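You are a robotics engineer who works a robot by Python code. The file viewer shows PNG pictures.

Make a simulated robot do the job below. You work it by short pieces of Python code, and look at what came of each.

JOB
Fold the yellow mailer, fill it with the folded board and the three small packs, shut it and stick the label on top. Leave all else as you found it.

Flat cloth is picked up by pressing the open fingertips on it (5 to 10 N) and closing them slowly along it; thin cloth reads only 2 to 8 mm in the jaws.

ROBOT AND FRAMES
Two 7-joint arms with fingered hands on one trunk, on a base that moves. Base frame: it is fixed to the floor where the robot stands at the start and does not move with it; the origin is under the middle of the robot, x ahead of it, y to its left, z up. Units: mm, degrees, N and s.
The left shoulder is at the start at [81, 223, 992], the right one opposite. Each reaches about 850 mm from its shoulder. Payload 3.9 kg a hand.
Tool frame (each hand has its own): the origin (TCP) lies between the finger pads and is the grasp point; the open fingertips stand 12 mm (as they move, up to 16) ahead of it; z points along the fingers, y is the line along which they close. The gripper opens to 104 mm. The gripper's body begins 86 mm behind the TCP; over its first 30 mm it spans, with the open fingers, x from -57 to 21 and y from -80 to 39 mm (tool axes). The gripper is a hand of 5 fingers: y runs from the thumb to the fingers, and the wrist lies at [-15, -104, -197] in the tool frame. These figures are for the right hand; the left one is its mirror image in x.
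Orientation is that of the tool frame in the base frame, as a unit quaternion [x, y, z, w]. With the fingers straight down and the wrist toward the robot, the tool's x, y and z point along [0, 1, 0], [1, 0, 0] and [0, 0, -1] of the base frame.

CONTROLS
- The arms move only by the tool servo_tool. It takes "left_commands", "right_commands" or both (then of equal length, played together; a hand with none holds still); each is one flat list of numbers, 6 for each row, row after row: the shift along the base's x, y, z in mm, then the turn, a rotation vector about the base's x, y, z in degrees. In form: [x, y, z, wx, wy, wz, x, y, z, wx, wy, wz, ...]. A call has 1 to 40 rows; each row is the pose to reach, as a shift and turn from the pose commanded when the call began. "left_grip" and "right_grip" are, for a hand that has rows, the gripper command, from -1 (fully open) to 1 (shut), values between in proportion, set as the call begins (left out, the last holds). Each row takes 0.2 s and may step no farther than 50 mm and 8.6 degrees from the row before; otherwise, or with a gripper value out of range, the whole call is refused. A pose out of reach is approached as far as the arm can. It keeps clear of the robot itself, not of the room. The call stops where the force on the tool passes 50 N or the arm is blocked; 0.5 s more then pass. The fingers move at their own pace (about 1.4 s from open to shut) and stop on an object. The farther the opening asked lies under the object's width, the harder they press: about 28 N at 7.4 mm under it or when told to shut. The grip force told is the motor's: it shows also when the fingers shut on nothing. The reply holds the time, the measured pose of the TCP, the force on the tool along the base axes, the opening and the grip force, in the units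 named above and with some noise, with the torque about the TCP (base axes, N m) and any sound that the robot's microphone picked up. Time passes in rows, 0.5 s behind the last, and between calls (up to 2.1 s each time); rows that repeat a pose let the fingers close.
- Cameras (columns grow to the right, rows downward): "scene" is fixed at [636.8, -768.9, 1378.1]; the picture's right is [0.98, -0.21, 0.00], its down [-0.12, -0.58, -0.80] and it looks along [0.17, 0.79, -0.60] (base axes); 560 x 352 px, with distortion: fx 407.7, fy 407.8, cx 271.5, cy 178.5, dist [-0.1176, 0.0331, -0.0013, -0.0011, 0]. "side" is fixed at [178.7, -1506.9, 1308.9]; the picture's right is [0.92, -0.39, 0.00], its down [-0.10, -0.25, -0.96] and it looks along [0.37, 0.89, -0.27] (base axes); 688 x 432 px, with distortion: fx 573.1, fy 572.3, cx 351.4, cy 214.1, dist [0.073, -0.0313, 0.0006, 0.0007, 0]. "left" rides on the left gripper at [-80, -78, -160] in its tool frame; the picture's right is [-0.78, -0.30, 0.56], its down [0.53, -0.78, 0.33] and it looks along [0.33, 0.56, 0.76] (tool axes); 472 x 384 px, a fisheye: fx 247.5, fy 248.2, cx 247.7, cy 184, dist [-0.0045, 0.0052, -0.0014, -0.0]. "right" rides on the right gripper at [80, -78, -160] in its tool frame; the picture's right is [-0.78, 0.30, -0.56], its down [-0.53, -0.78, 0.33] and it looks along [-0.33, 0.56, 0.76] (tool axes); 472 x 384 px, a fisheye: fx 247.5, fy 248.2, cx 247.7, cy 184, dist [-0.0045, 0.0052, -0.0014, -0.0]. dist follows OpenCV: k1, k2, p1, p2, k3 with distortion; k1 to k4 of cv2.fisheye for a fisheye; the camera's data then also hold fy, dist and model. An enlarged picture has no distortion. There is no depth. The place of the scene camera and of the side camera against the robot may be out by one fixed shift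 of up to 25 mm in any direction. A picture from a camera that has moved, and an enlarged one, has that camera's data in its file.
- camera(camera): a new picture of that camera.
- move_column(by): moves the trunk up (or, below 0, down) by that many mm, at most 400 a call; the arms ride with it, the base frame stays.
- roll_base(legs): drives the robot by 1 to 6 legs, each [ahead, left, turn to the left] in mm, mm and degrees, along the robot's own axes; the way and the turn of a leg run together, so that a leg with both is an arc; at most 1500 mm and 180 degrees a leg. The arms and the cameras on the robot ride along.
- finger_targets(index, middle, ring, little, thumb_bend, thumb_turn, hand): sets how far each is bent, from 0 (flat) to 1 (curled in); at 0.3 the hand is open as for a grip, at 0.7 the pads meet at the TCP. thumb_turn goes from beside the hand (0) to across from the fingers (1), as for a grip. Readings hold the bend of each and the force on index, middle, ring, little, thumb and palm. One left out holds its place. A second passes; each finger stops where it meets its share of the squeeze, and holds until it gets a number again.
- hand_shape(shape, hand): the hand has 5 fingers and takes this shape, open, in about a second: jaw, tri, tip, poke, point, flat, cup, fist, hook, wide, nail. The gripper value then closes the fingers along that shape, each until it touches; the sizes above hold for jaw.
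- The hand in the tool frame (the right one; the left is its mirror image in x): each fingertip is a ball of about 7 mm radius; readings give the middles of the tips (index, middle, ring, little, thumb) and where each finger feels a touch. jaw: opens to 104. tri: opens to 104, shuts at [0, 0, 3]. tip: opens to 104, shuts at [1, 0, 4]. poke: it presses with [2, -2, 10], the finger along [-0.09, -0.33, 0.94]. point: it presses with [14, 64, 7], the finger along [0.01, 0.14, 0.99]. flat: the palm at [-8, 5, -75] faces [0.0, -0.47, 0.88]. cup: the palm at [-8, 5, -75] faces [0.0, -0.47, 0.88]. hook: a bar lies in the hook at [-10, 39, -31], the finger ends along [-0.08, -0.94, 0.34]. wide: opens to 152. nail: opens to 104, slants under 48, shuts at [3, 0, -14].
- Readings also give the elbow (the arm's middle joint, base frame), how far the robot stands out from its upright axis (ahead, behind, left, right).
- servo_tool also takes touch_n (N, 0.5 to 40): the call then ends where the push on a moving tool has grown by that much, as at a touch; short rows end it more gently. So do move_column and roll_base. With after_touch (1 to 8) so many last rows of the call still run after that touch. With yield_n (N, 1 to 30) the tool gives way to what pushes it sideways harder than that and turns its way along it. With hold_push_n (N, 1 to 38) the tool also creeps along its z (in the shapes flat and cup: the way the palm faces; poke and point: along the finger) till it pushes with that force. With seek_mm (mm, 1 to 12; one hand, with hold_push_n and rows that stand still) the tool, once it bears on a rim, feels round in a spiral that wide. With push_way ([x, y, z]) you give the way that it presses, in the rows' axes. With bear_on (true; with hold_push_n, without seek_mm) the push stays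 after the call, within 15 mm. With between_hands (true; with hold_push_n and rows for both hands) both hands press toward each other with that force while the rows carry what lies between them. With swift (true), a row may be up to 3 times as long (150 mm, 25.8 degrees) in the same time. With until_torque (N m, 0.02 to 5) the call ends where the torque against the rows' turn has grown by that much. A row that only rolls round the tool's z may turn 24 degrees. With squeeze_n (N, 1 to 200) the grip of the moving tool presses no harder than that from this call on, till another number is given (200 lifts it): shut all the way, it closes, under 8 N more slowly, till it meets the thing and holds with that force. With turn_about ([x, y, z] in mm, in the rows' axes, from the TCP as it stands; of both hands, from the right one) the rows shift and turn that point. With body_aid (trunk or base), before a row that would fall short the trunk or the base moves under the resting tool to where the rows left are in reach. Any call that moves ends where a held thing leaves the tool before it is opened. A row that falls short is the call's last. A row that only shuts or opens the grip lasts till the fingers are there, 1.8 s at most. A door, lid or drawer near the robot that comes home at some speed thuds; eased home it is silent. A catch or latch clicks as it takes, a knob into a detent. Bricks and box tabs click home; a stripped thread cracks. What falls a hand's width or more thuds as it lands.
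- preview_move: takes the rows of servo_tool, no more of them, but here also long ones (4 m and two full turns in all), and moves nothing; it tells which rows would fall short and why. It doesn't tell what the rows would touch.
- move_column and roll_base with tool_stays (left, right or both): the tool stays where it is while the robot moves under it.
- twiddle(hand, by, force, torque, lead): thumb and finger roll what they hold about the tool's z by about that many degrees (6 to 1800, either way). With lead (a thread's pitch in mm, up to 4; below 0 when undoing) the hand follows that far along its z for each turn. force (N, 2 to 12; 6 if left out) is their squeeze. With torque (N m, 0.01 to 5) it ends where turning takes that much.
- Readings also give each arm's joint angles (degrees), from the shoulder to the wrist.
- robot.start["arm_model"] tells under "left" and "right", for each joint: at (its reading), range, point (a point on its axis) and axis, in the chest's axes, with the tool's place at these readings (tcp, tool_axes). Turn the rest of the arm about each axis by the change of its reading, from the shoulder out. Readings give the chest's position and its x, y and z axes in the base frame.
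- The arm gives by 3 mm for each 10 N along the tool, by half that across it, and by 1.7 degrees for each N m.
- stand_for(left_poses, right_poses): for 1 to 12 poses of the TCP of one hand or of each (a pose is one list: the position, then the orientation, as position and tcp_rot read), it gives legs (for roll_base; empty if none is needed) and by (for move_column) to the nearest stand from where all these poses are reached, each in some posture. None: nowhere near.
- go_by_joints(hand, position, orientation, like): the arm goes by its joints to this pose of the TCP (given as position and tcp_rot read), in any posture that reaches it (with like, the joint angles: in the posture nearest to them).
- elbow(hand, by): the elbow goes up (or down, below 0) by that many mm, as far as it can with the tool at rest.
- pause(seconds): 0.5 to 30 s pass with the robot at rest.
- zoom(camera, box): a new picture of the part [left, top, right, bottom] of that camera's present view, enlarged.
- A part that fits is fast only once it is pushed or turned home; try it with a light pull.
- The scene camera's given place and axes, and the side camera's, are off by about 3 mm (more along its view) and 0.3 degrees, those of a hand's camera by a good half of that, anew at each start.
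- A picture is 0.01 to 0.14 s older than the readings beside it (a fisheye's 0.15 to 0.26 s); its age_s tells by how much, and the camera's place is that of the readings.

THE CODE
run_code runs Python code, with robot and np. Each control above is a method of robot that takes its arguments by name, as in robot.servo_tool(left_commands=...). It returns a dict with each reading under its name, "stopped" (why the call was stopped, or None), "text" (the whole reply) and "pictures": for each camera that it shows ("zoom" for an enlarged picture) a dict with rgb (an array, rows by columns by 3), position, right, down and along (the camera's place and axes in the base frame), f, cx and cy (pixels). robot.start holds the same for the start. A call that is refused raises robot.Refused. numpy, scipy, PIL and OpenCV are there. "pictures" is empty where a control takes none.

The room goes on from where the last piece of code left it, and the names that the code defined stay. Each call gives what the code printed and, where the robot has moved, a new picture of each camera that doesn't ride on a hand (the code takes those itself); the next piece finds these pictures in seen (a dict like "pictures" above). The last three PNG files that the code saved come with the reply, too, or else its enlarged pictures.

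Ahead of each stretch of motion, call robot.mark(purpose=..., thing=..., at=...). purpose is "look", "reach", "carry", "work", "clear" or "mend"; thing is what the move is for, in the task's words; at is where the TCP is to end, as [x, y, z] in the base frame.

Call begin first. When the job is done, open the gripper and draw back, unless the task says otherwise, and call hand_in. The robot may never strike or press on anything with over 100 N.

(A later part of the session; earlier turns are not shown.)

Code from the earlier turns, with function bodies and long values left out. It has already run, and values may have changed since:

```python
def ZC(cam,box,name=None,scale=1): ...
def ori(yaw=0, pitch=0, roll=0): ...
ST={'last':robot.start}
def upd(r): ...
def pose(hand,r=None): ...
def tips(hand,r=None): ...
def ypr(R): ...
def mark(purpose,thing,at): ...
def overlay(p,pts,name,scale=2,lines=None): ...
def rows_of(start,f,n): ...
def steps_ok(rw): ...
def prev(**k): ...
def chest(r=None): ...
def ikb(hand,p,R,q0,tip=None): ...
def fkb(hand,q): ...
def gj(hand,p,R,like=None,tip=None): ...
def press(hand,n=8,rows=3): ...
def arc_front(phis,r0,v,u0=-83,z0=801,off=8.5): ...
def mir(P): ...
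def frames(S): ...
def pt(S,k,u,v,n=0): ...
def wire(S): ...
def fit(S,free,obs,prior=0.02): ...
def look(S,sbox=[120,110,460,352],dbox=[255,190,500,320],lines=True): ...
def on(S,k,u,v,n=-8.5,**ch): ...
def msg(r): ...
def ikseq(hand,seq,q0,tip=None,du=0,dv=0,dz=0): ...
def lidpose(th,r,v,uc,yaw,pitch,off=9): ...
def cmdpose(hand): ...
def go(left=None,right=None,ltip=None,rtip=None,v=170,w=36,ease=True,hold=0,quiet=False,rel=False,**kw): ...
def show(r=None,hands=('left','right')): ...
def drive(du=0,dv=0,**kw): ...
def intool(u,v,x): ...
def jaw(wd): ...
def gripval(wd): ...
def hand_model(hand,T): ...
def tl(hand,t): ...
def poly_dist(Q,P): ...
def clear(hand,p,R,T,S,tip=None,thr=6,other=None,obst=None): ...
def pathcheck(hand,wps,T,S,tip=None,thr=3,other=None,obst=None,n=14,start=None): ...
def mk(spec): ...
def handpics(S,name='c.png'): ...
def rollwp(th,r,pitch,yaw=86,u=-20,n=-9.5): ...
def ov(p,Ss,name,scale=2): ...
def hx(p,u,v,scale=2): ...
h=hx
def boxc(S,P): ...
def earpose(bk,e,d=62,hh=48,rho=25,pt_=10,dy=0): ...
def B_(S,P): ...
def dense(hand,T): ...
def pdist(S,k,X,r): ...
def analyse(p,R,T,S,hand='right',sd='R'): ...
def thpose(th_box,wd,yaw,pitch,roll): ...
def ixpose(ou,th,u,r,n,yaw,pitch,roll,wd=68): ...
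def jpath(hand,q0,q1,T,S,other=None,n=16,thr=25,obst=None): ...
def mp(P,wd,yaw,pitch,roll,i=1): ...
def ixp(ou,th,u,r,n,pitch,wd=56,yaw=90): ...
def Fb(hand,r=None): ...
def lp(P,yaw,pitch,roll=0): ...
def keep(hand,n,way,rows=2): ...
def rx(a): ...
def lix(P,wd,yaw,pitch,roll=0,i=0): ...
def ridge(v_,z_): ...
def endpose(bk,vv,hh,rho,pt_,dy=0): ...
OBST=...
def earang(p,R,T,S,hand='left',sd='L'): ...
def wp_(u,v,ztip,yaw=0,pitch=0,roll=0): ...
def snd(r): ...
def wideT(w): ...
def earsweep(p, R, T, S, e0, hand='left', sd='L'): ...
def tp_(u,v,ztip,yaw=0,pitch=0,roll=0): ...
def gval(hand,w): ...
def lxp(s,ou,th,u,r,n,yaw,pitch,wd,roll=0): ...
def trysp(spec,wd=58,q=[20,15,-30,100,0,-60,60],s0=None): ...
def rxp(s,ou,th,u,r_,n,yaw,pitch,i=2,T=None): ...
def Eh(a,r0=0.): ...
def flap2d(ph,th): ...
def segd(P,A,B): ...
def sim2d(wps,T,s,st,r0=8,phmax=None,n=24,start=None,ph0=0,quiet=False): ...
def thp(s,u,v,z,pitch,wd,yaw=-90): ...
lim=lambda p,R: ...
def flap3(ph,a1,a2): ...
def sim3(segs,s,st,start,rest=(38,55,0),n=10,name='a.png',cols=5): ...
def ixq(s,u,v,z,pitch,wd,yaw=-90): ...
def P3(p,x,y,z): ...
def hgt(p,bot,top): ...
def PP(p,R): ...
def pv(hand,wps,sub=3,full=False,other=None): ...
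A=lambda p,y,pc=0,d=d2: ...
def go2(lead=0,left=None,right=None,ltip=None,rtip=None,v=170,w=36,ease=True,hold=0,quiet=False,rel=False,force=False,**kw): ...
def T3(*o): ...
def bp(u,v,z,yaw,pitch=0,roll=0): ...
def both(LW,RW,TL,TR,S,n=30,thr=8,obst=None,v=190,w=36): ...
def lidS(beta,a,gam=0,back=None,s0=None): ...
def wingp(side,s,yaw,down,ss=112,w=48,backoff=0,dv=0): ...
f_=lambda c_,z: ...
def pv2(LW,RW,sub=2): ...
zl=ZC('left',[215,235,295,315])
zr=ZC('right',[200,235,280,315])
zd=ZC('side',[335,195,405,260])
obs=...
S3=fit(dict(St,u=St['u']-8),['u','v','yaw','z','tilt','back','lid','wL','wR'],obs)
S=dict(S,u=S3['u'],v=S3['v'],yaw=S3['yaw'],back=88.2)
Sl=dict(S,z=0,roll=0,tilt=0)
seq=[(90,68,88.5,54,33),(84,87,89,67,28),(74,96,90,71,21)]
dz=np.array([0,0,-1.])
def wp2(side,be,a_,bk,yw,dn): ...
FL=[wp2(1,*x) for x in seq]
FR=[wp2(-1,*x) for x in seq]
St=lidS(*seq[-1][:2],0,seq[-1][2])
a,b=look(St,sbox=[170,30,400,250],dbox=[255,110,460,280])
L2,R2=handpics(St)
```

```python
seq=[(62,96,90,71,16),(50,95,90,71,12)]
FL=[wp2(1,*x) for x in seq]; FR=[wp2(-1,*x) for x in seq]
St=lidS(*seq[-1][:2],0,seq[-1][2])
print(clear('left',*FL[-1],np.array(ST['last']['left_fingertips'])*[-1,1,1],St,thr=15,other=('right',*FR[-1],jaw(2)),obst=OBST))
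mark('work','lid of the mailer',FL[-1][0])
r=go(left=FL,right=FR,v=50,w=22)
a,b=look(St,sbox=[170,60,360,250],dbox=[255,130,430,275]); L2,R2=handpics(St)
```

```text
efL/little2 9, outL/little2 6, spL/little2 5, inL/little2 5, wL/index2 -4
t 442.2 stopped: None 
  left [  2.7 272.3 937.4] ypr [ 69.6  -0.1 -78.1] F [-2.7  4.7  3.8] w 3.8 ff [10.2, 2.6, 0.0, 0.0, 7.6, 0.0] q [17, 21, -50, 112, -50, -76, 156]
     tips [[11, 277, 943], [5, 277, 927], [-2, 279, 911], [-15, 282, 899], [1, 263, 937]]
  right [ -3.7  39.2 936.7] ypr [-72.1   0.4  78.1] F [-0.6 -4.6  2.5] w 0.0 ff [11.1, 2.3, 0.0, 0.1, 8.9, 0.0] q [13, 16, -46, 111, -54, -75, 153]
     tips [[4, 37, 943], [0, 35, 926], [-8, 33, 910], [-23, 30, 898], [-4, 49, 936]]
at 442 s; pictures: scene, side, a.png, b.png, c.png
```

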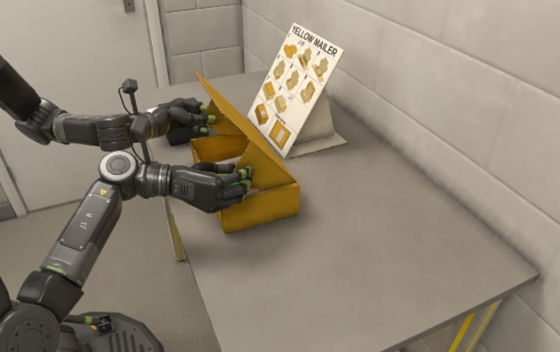

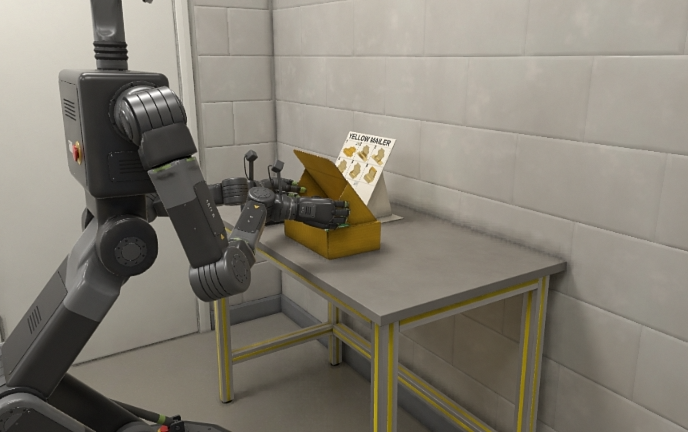

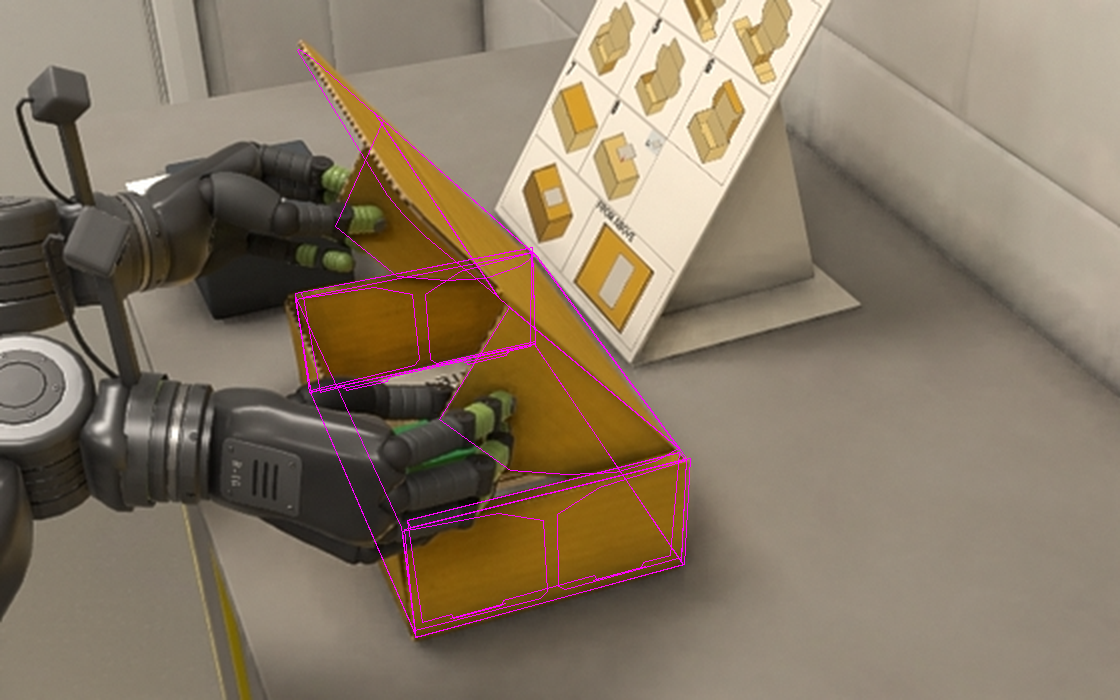

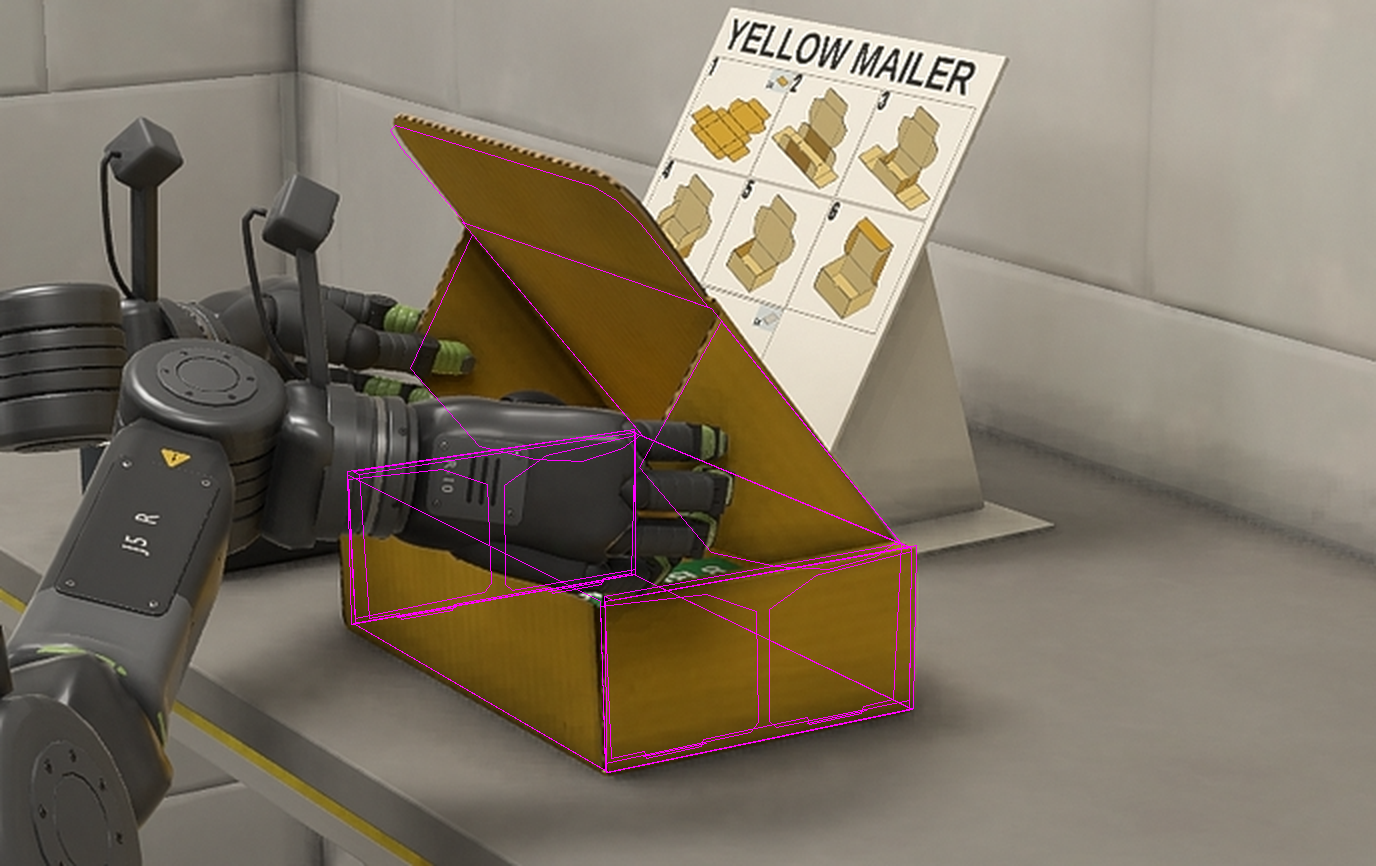

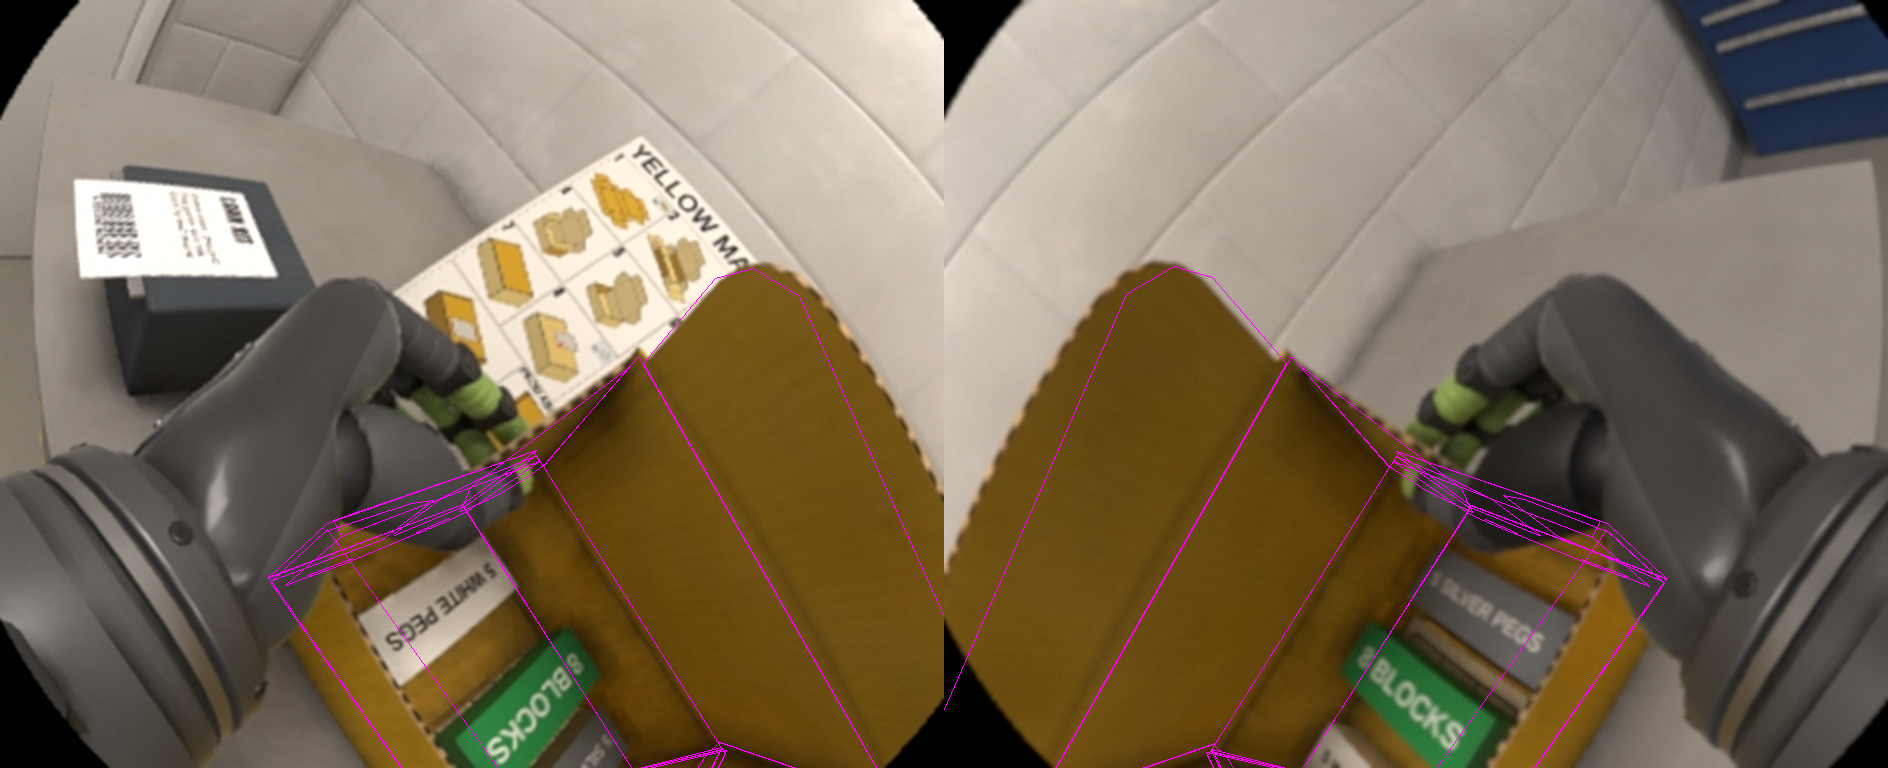

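```python
obs=[(h(b,606,771),'base',(-82.5,-129)),(h(b,912,709),'base',(82.5,-129)),(h(b,346,624),'base',(-82.5,129)),(h(b,916,547),'outR',(82.5,-208)),(h(b,604,600),'outR',(-82.5,-208)),
(h(a,415,638),'base',(-82.5,-129)),(h(a,683,566),'base',(82.5,-129)),(h(a,286,300),'front',(-160,125.5)),(h(a,687,461),'outR',(82.5,-208)),
(h(b,713,298),'lid',(319,-117)),(h(b,462,220),'lid',(319,117)),(h(L2,641,349),'lid',(319,117)),(h(R2,1288-944,351),'lid',(319,-117)),(h(b,398,117),'tuck',(388,104)),(h(a,301,41),'tuck',(388,104))]
S3=fit(St,['u','v','yaw','back','lid','tuck'],obs); print('beta',180-S3['back']-S3['lid'])
overlay(b,None,'b.png',2,wire(S3))
zc=ZC('scene',[250,75,310,150]); overlay(zc,None,'a.png',2,None)
zc2=ZC('left',[200,80,330,215]); overlay(zc2,None,'c.png',2,None)
```

```text
rms 1.08 {'u': 29.3, 'v': 155.3, 'yaw': -1.0, 'front': 88.6, 'back': 90.6, 'lid': 38.0, 'z': 0, 'tuck': -2.1, 'wR': 95, 'ebR': 90, 'efR': 87.2, 'outR': 90, 'rollR': 180, 'ebL': 90, 'tilt': 0, 'roll': 0, 'efL': 90, 'outL': 90, 'rollL': 180, 'wL': 95}
beta 51.400000000000006
at 442 s; pictures: b.png, a.png, c.png
```

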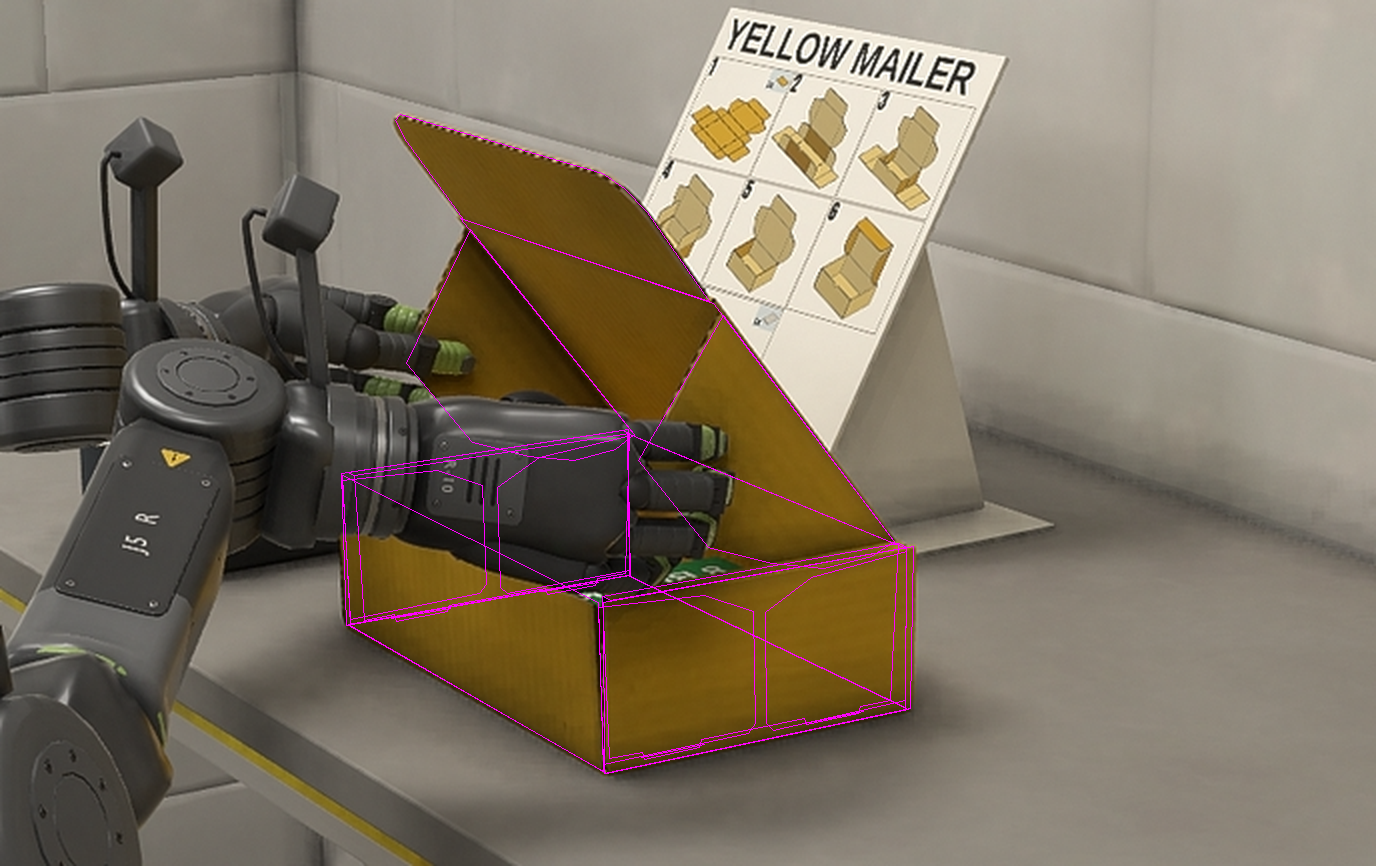

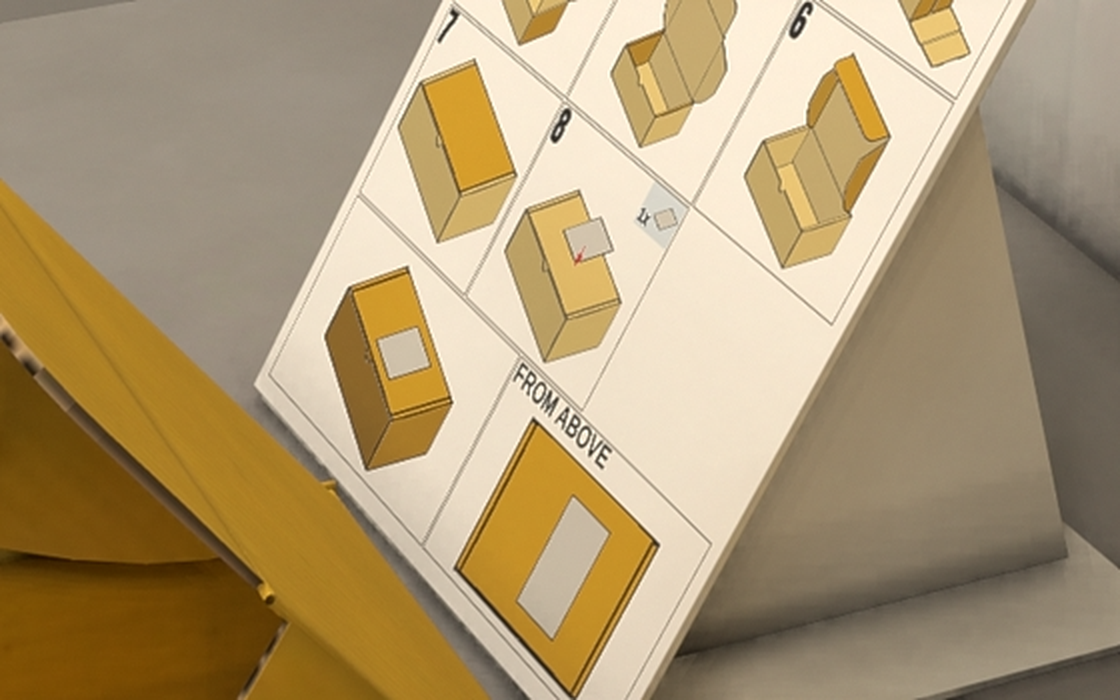

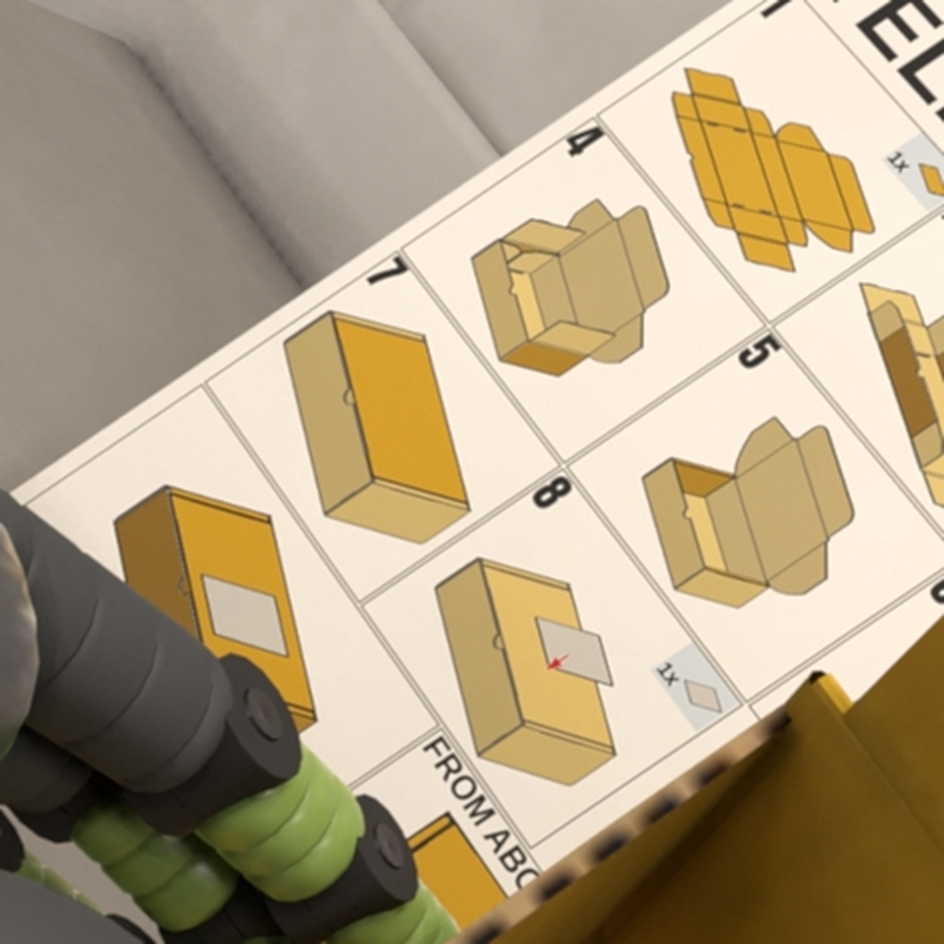

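```python
S=dict(S,u=S3['u'],v=S3['v'],yaw=S3['yaw'],back=90.5); Sl=dict(S,z=0,roll=0,tilt=0)
def LS(be,ga): return lidS(be,89,ga,90.5)
def thR(be,ga,r_,v_,pitch,wd,n=-8.3):
    R=ori(Sl['yaw'],pitch); return pt(LS(be,ga),'tuck',319+r_,v_,n)-R@jaw(wd)[4],R
def rep(be,ga,pp,wd):
    s=LS(be,ga); Rf,tf=frames(s)['lid']; T=pp[0]+jaw(wd)@pp[1].T; F=(T[1]-tf)@Rf
    print((be,ga),'TCP',boxc(Sl,pp[0]).round(),'th',boxc(Sl,T[4]).round(),'mid s %.0f gap %.1f'%(F[0]-159,-F[2]-8.3),'tucktip',boxc(Sl,pt(s,'tuck',391,0,0)).round(),clear('right',*pp,jaw(wd),s,thr=4,other=OLh))
pl,Rl=pose('left'); pr,Rr=pose('right')
pl2=(pl+B_(Sl,(0,2,0))-B_(Sl,(0,0,0)),ori(Sl['yaw']+80,0,-78)); OLh=('left',*pl2,jaw(2))
R1=[(pr+[-50,-2,3],Rr),(pr+[-72,-10,18],ori(-66,0,74))]
R2w=[(B_(Sl,(-122,-135,215)),ori(-45,0,52)),(B_(Sl,(-100,-80,285)),ori(-18,0,22)),(B_(Sl,(-45,0,285)),ori(-2,0,2))]
T1s=[(51.4,-4,65,0),(51.4,15,63,0),(51.4,32,60,4),(51.4,46,58,9),(51,60,56,14)]
T1=[thR(be,ga,r_,22,pc,0) for be,ga,r_,pc in T1s]
for x,pp in zip(T1s,T1): rep(x[0],x[1],pp,0)
for be,ga,r_,pc in [(51,70,56,10),(51,80,55,5),(43,97,55,9),(35,110,54,13),(29,114,53,16),(23,113,52,18)]: rep(be,ga,thR(be,ga,r_,10,pc,66),66)
pathcheck('right',R1,jaw(26),LS(51.4,-2),thr=5,other=OLh)
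pathcheck('right',R2w+T1[:1],jaw(10),LS(51.4,-2),thr=12,other=OLh,start=R1[-1],n=24)
pv2([pl2]*10,R1+R2w+T1,3)
```

```text
(51.4, -4) TCP [-41.  22. 264.] th [-49.  22. 261.] mid s 214 gap 15.6 tucktip [-60.   0. 262.] tuck/thumb2 -1
(51.4, 15) TCP [-57.  22. 250.] th [-65.  22. 247.] mid s 213 gap -5.5 tucktip [-77.   0. 245.] tuck/thumb2 -1
(51.4, 32) TCP [-65.  22. 234.] th [-73.  22. 230.] mid s 206 gap -21.3 tucktip [-87.  -0. 226.] tuck/thumb2 -1
(51.4, 46) TCP [-69.  22. 220.] th [-76.  22. 216.] mid s 198 gap -31.7 tucktip [-91.  -0. 209.] tuck/thumb2 -1
(51, 60) TCP [-69.  22. 206.] th [-76.  22. 201.] mid s 188 gap -39.5 tucktip [-91.   0. 191.] tuck/thumb2 -1
(51, 70) TCP [-36.  10. 201.] th [-76.  10. 191.] mid s 146 gap 12.0 tucktip [-88.   0. 178.] tuck/thumb2 -1
(51, 80) TCP [-31.  10. 188.] th [-72.  10. 182.] mid s 131 gap 5.2 tucktip [-83.   0. 167.] tuck/thumb2 -1
(43, 97) TCP [-35.  10. 156.] th [-75.  10. 147.] mid s 110 gap -1.1 tucktip [-79.   0. 128.] lid/middle2 -2, tuck/thumb2 -1
(35, 110) TCP [-33.  10. 131.] th [-72.  10. 119.] mid s 94 gap -2.8 tucktip [-69.   0. 100.] lid/middle2 -3, tuck/thumb2 -1, HAND cam/cam 4
(29, 114) TCP [-33.  10. 117.] th [-72.  10. 103.] mid s 88 gap -4.0 tucktip [-65.   0.  83.] lid/middle2 -5, tuck/thumb2 -1, HAND cam/cam -7
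(23, 113) TCP [-36.  10. 103.] th [-75.  10.  88.] mid s 85 gap -7.5 tucktip [-66.   0.  68.] front/thumb2 3, lid/middle2 -8, tuck/thumb2 -1, HAND cam/cam -9
right path: clear
right path: ['19/24: tuck/middle2 10', '20/24: tuck/middle2 11', '23/24: tuck/thumb2 9', '24/24: tuck/thumb2 -3']
right hand would fall short: row 9, 10 (row 9: joint 4 at its end (1 is at the shoulder); short by 14.0 mm and 6.0 degrees; another posture of the arm reaches the last pose; with body_aid the robot looks for a place from which the rows are in reach)
at 442 s; pictures: scene, side
```

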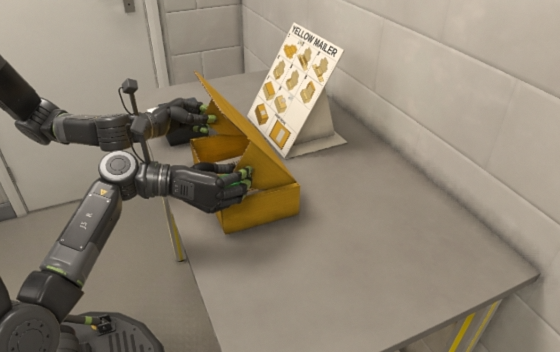

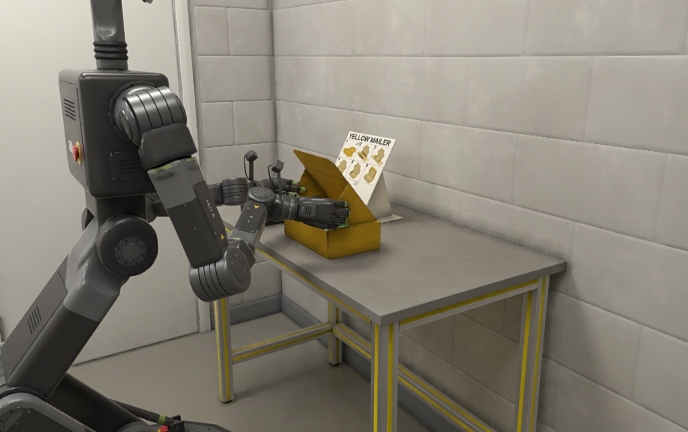

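```python
R1=[(pr+[-42,-2,2],Rr),(pr+[-58,-22,14],ori(-66,0,74))]
R2w=[(B_(Sl,(-78,-178,205)),ori(-48,0,54)),(B_(Sl,(-55,-150,280)),ori(-26,0,29)),(B_(Sl,(-42,-50,297)),ori(-8,0,8)),(B_(Sl,(-37,14,280)),ori(-1,0,0))]
pathcheck('right',R1,jaw(26),LS(51.4,-2),thr=5,other=OLh,n=20)
pathcheck('right',R2w+T1[:1],jaw(10),LS(51.4,-2),thr=12,other=OLh,start=R1[-1],n=24)
pv2([pl2]*11,R1+R2w+T1,3)
```

```text
right path: clear
right path: ['23/24: tuck/thumb2 12', '24/24: tuck/thumb2 -3']
every row is in reach
at 442 s; pictures: scene, side
```

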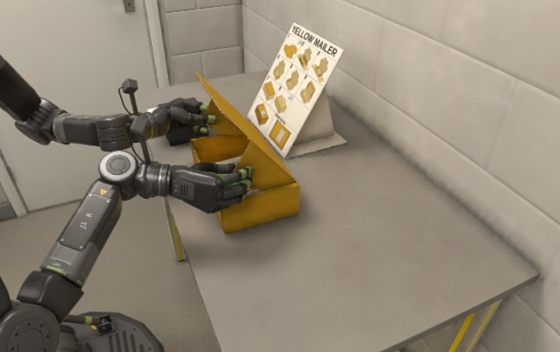

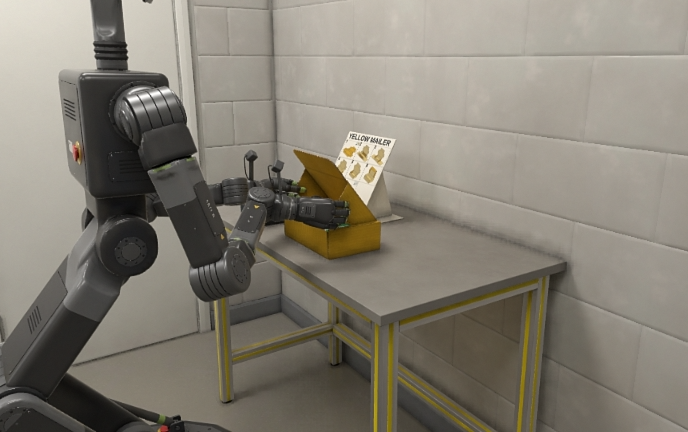

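```python
mark('reach','tuck flap of the lid',T1[0][0])
r=go2(lead=2,left=[pl2],right=R1,right_grip=gval('right',26),squeeze_n=14,v=120,w=30)
St=LS(51.4,-2)
a,b=look(St,sbox=[170,60,360,250],dbox=[255,130,430,275])
```

```text
t 446.0 stopped: None 
  left [  1.9 272.5 938.2] ypr [ 78.2  -0.2 -77.4] F [-0.8  0.4  2.3] w 0.1 ff [6.8, 3.0, 0.8, 0.1, 10.5, 0.1] q [18, 16, -51, 108, -54, -85, 155]
     tips [[9, 274, 944], [3, 276, 928], [-4, 278, 912], [-18, 279, 899], [3, 263, 938]]
  right [-61.9  16.3 950.5] ypr [-65.3   0.2  73.3] F [-0.1 -0.5 -0.1] w 27.1 ff [0.0, 0.0, 0.0, 0.0, 0.0, 0.0] q [7, 27, -45, 128, -46, -76, 145]
     tips [[-49, 0, 954], [-54, -2, 939], [-60, -5, 924], [-74, -14, 913], [-69, 36, 950]]
at 446 s; pictures: scene, side, a.png, b.png
```

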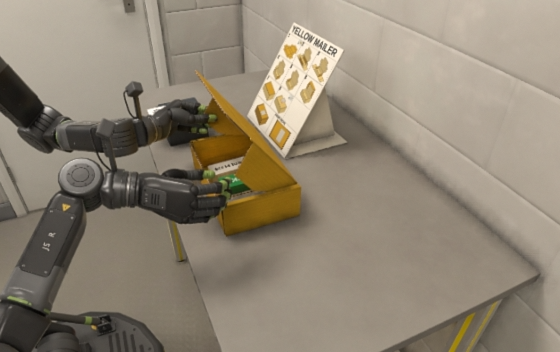

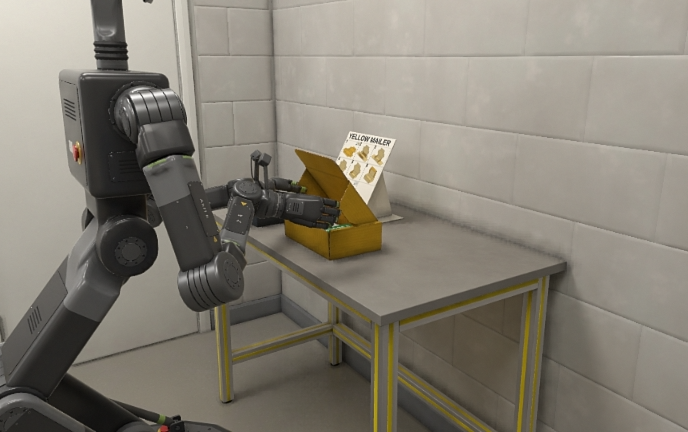

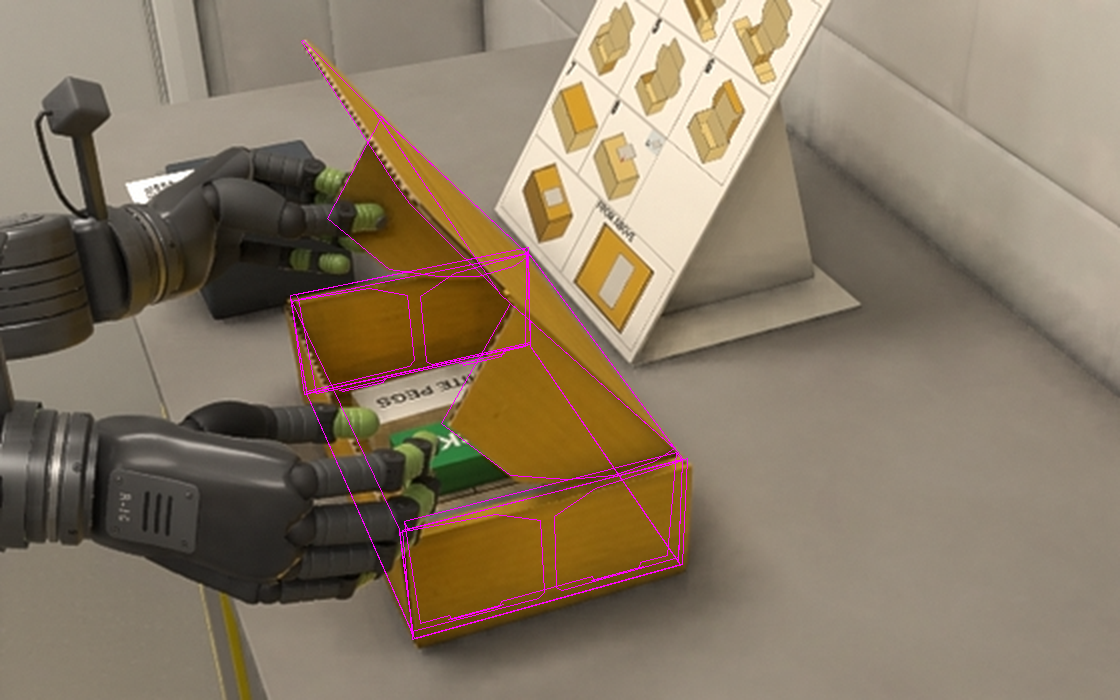

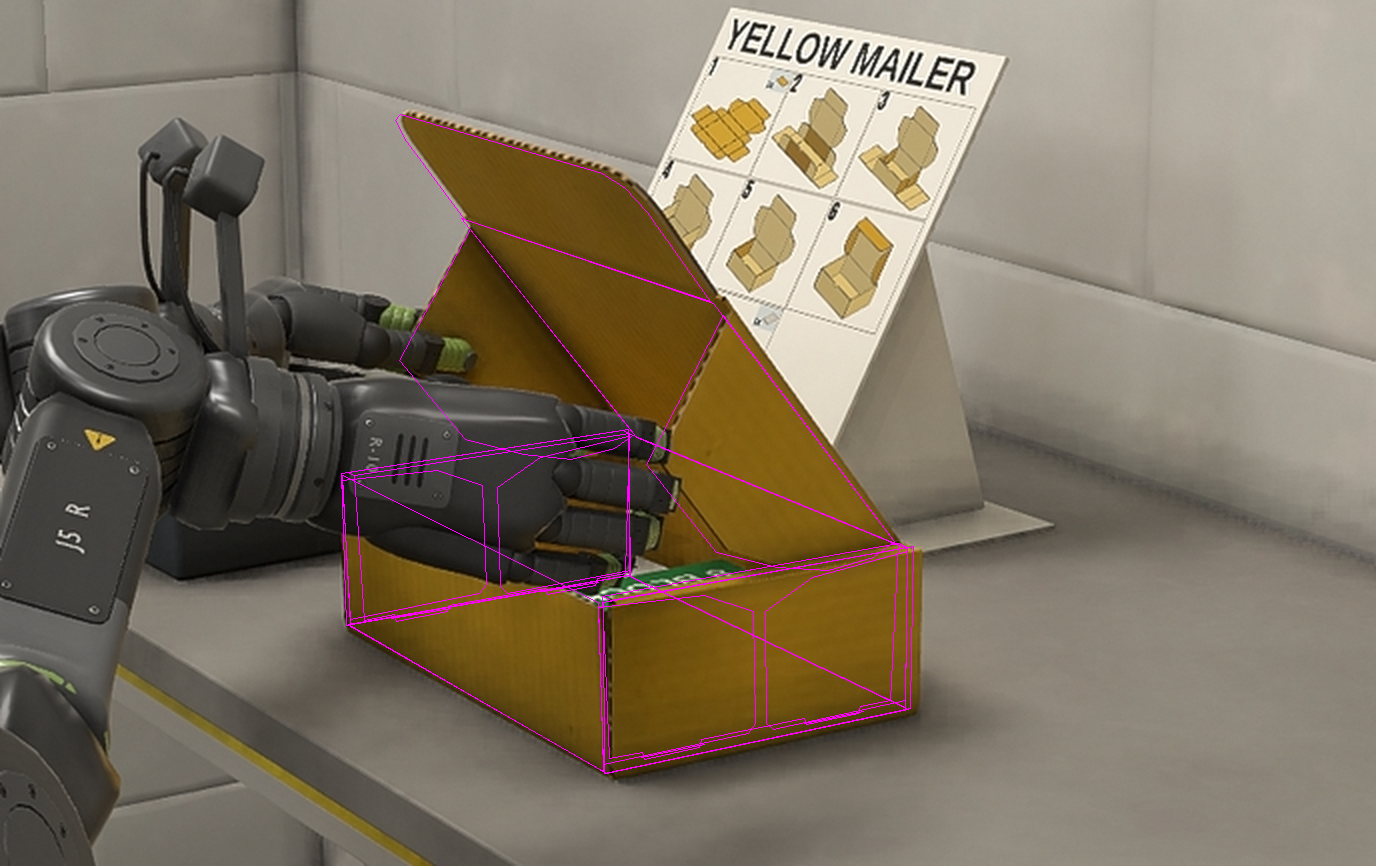

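```python
obs=[(h(b,612,776),'base',(-82.5,-129)),(h(b,917,713),'base',(82.5,-129)),(h(b,347,626),'base',(-82.5,129)),(h(b,922,550),'outR',(82.5,-208)),
(h(a,420,646),'base',(-82.5,-129)),(h(a,686,572),'base',(82.5,-129)),(h(a,287,302),'front',(-160,125.5)),(h(b,722,298),'lid',(319,-117)),(h(b,466,218),'lid',(319,117))]
S3=fit(St,['u','v','yaw','lid'],obs); be0=180-S3['back']-S3['lid']; print(be0)
S=dict(S,u=S3['u'],v=S3['v'],yaw=S3['yaw']); Sl=dict(S,z=0,roll=0,tilt=0)
T1s=[(be0,-5,65,0),(be0,15,63,0),(be0,32,60,4),(be0,46,58,9)]
T1=[thR(be,ga,r_,22,pc,0) for be,ga,r_,pc in T1s]
r=go(right=R2w+T1[:1],right_grip=1,v=170,w=36)
mark('work','tuck flap of the lid',T1[-1][0])
r=go(right=T1[1:],v=50,w=20); show(r,['left'])
St=LS(be0,46)
a,b=look(St,sbox=[170,60,360,250],dbox=[255,130,430,275]); L2,R2=handpics(St)
```

```text
rms 1.0 {'u': 28.4, 'v': 150.4, 'yaw': -0.5, 'front': 88.6, 'back': 90.5, 'lid': 37.2, 'z': 0, 'tuck': -2, 'wR': 89, 'ebR': 90, 'efR': 87.2, 'outR': 90, 'rollR': 180, 'ebL': 90, 'tilt': 0, 'roll': 0, 'efL': 90, 'outL': 90, 'rollL': 180, 'wL': 89}
52.3
t 450.4 stopped: None 
  right [  -8.6  172.  1066. ] ypr [-0.7 -0.4  0.1] F [-0.3  0.2  0.6] w 0.0 ff [0.0, 0.0, 0.1, 0.0, 0.1, 0.1] q [83, 13, -70, 98, 47, -101, 73]
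     tips [[-5, 179, 1062], [-7, 160, 1063], [-4, 145, 1064], [-3, 130, 1079], [-11, 172, 1064]]
t 452.5 stopped: None 
  right [ -38.1  173.6 1027.2] ypr [-0.3  9.7  0.2] F [-0.2 -0.8  7.4] w 0.0 ff [0.1, 0.0, 0.1, 0.0, 0.0, 0.0] q [79, 16, -77, 111, 35, -101, 83]
     tips [[-32, 180, 1023], [-36, 162, 1025], [-33, 147, 1026], [-35, 131, 1041], [-38, 174, 1026]]
t 452.5 stopped: None 
  left [  3.2 274.  935.2] ypr [ 78.2  -0.2 -77.2] F [-0.7 -1.5 -1.3] w 0.2 ff [5.6, 2.6, 1.2, 0.0, 11.3, 0.0] q [18, 16, -51, 108, -54, -85, 155]
     tips [[8, 276, 941], [4, 277, 925], [-3, 277, 909], [-17, 280, 896], [4, 264, 933]]
at 453 s; pictures: scene, side, a.png, b.png, c.png
```

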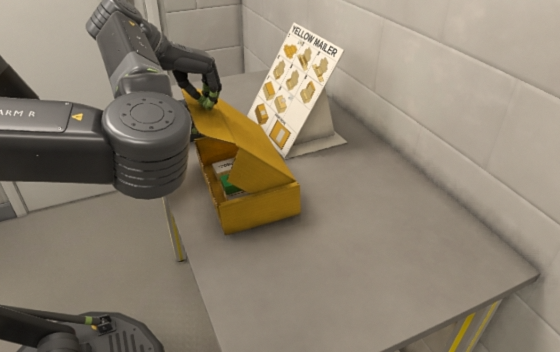

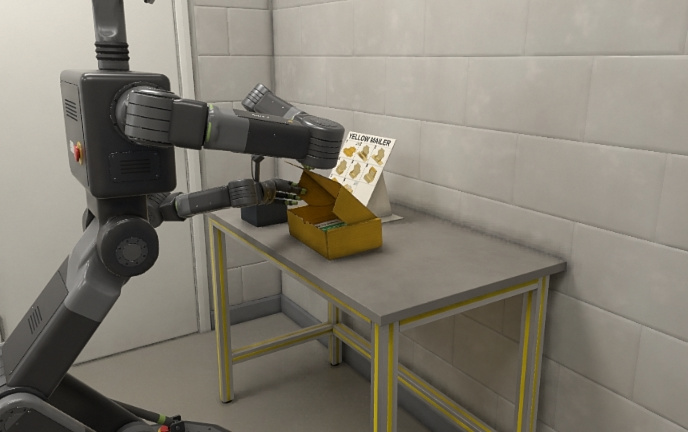

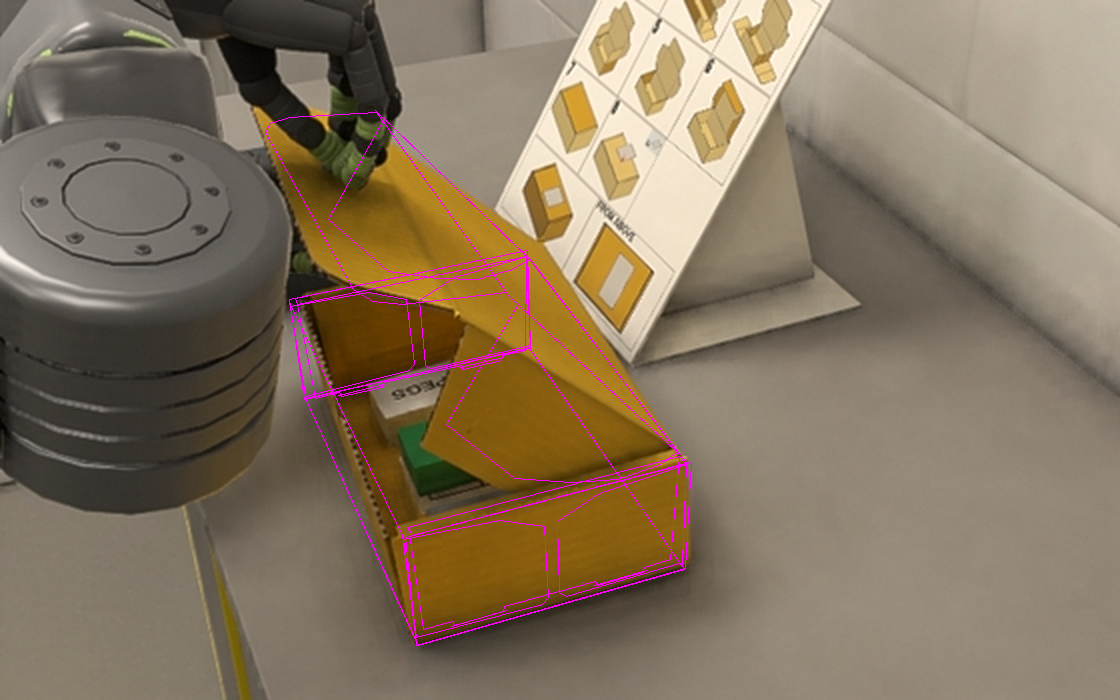

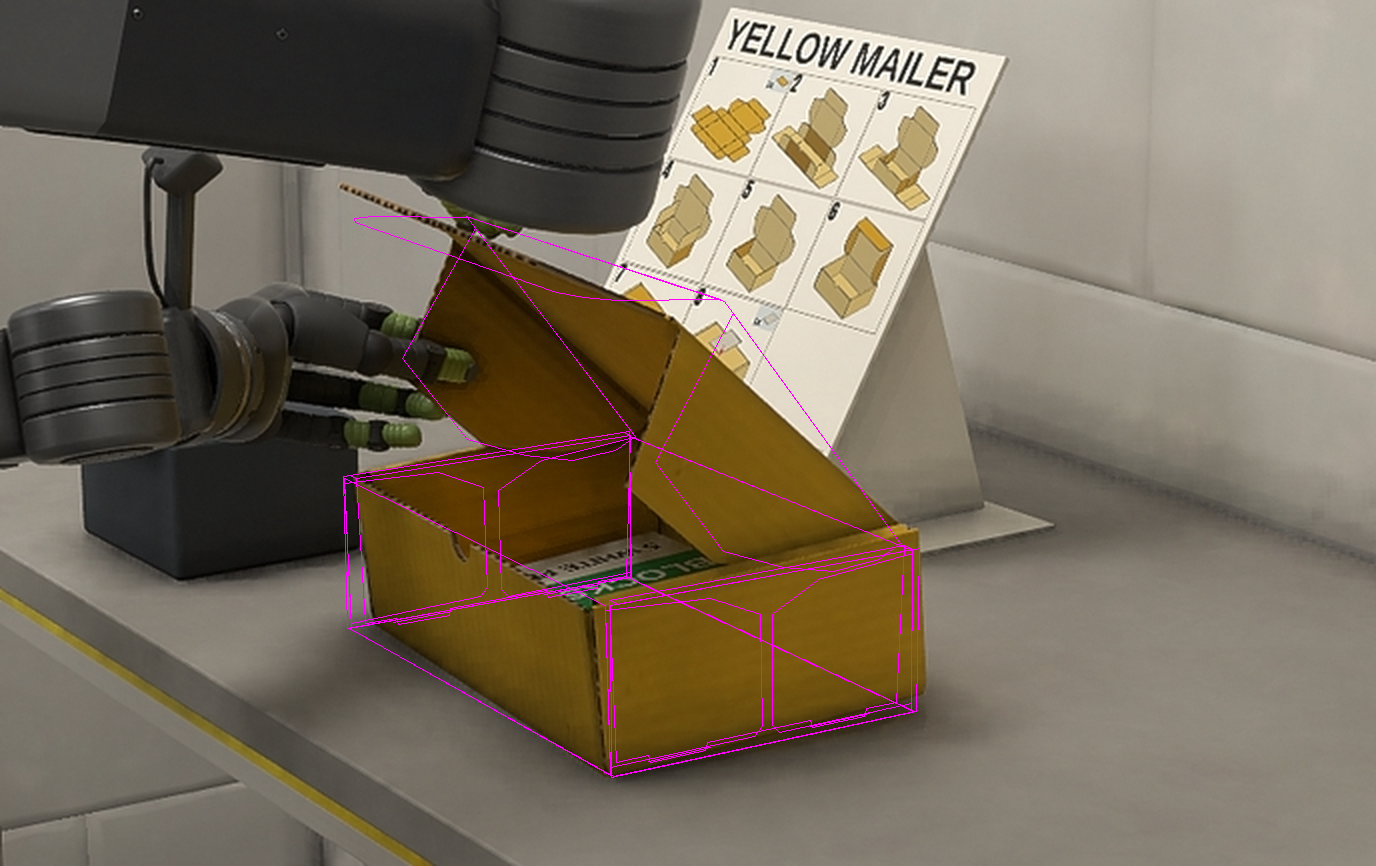

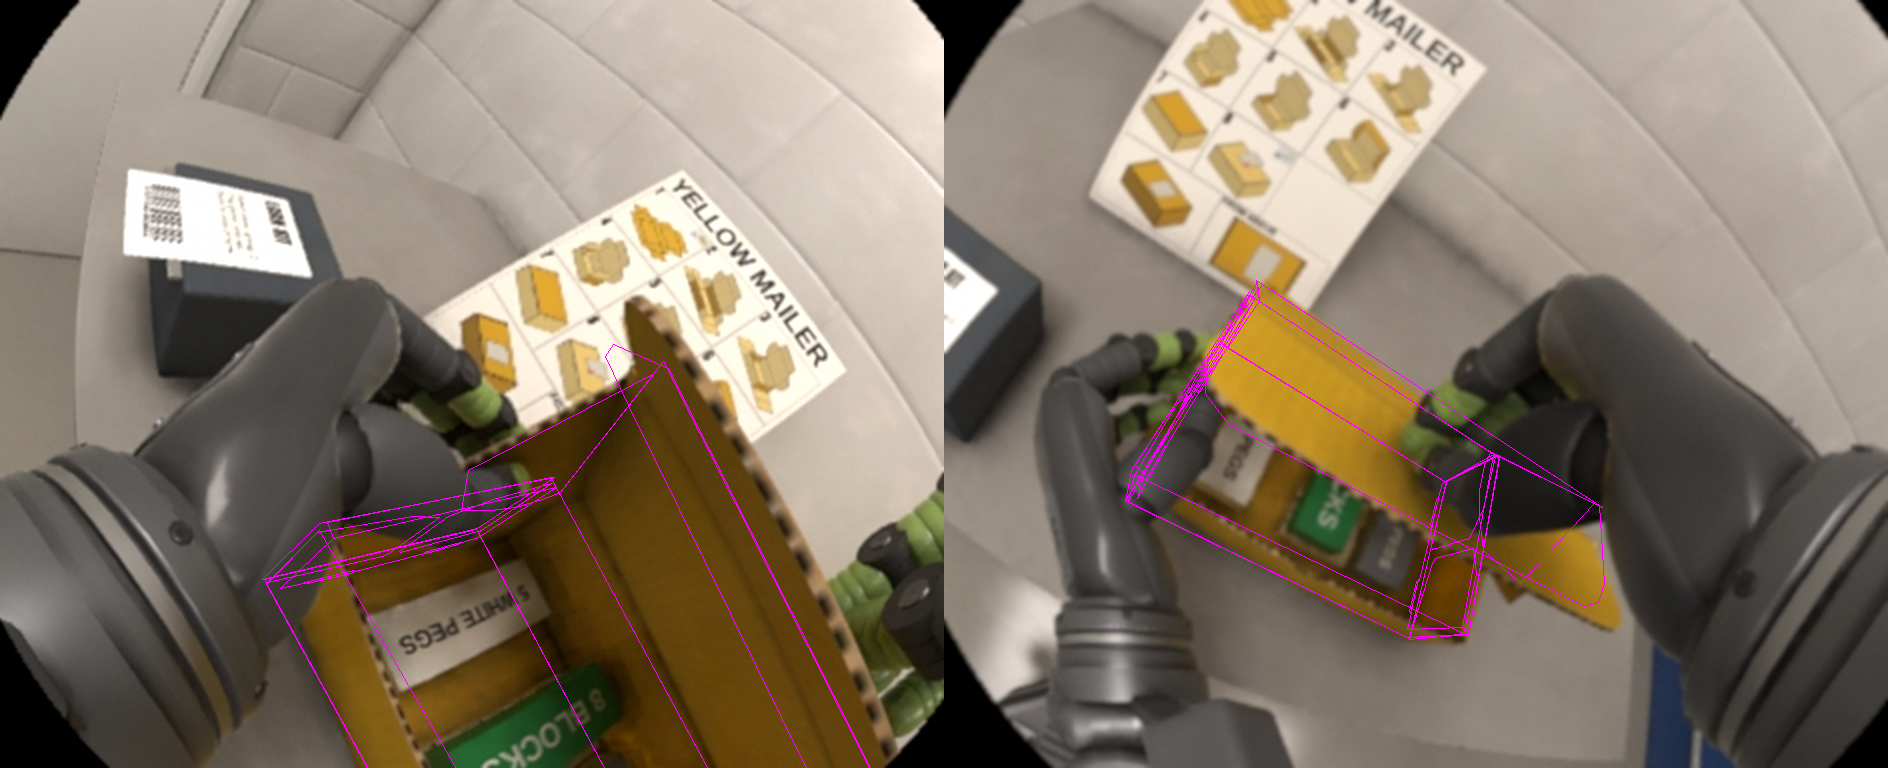

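```python
import inspect
print(S)
a,b=look(S)
```

```text
{'u': 28.4, 'v': 150.4, 'yaw': -0.5, 'front': 88.6, 'back': 90.5, 'lid': 0.8, 'z': 0, 'tuck': -2, 'wR': 1.6, 'ebR': 90, 'efR': 87.2, 'outR': 90, 'rollR': 180, 'ebL': 90, 'tilt': -0.0, 'roll': 0, 'efL': 90, 'outL': 90, 'rollL': 180}
at 453 s; pictures: a.png, b.png
```

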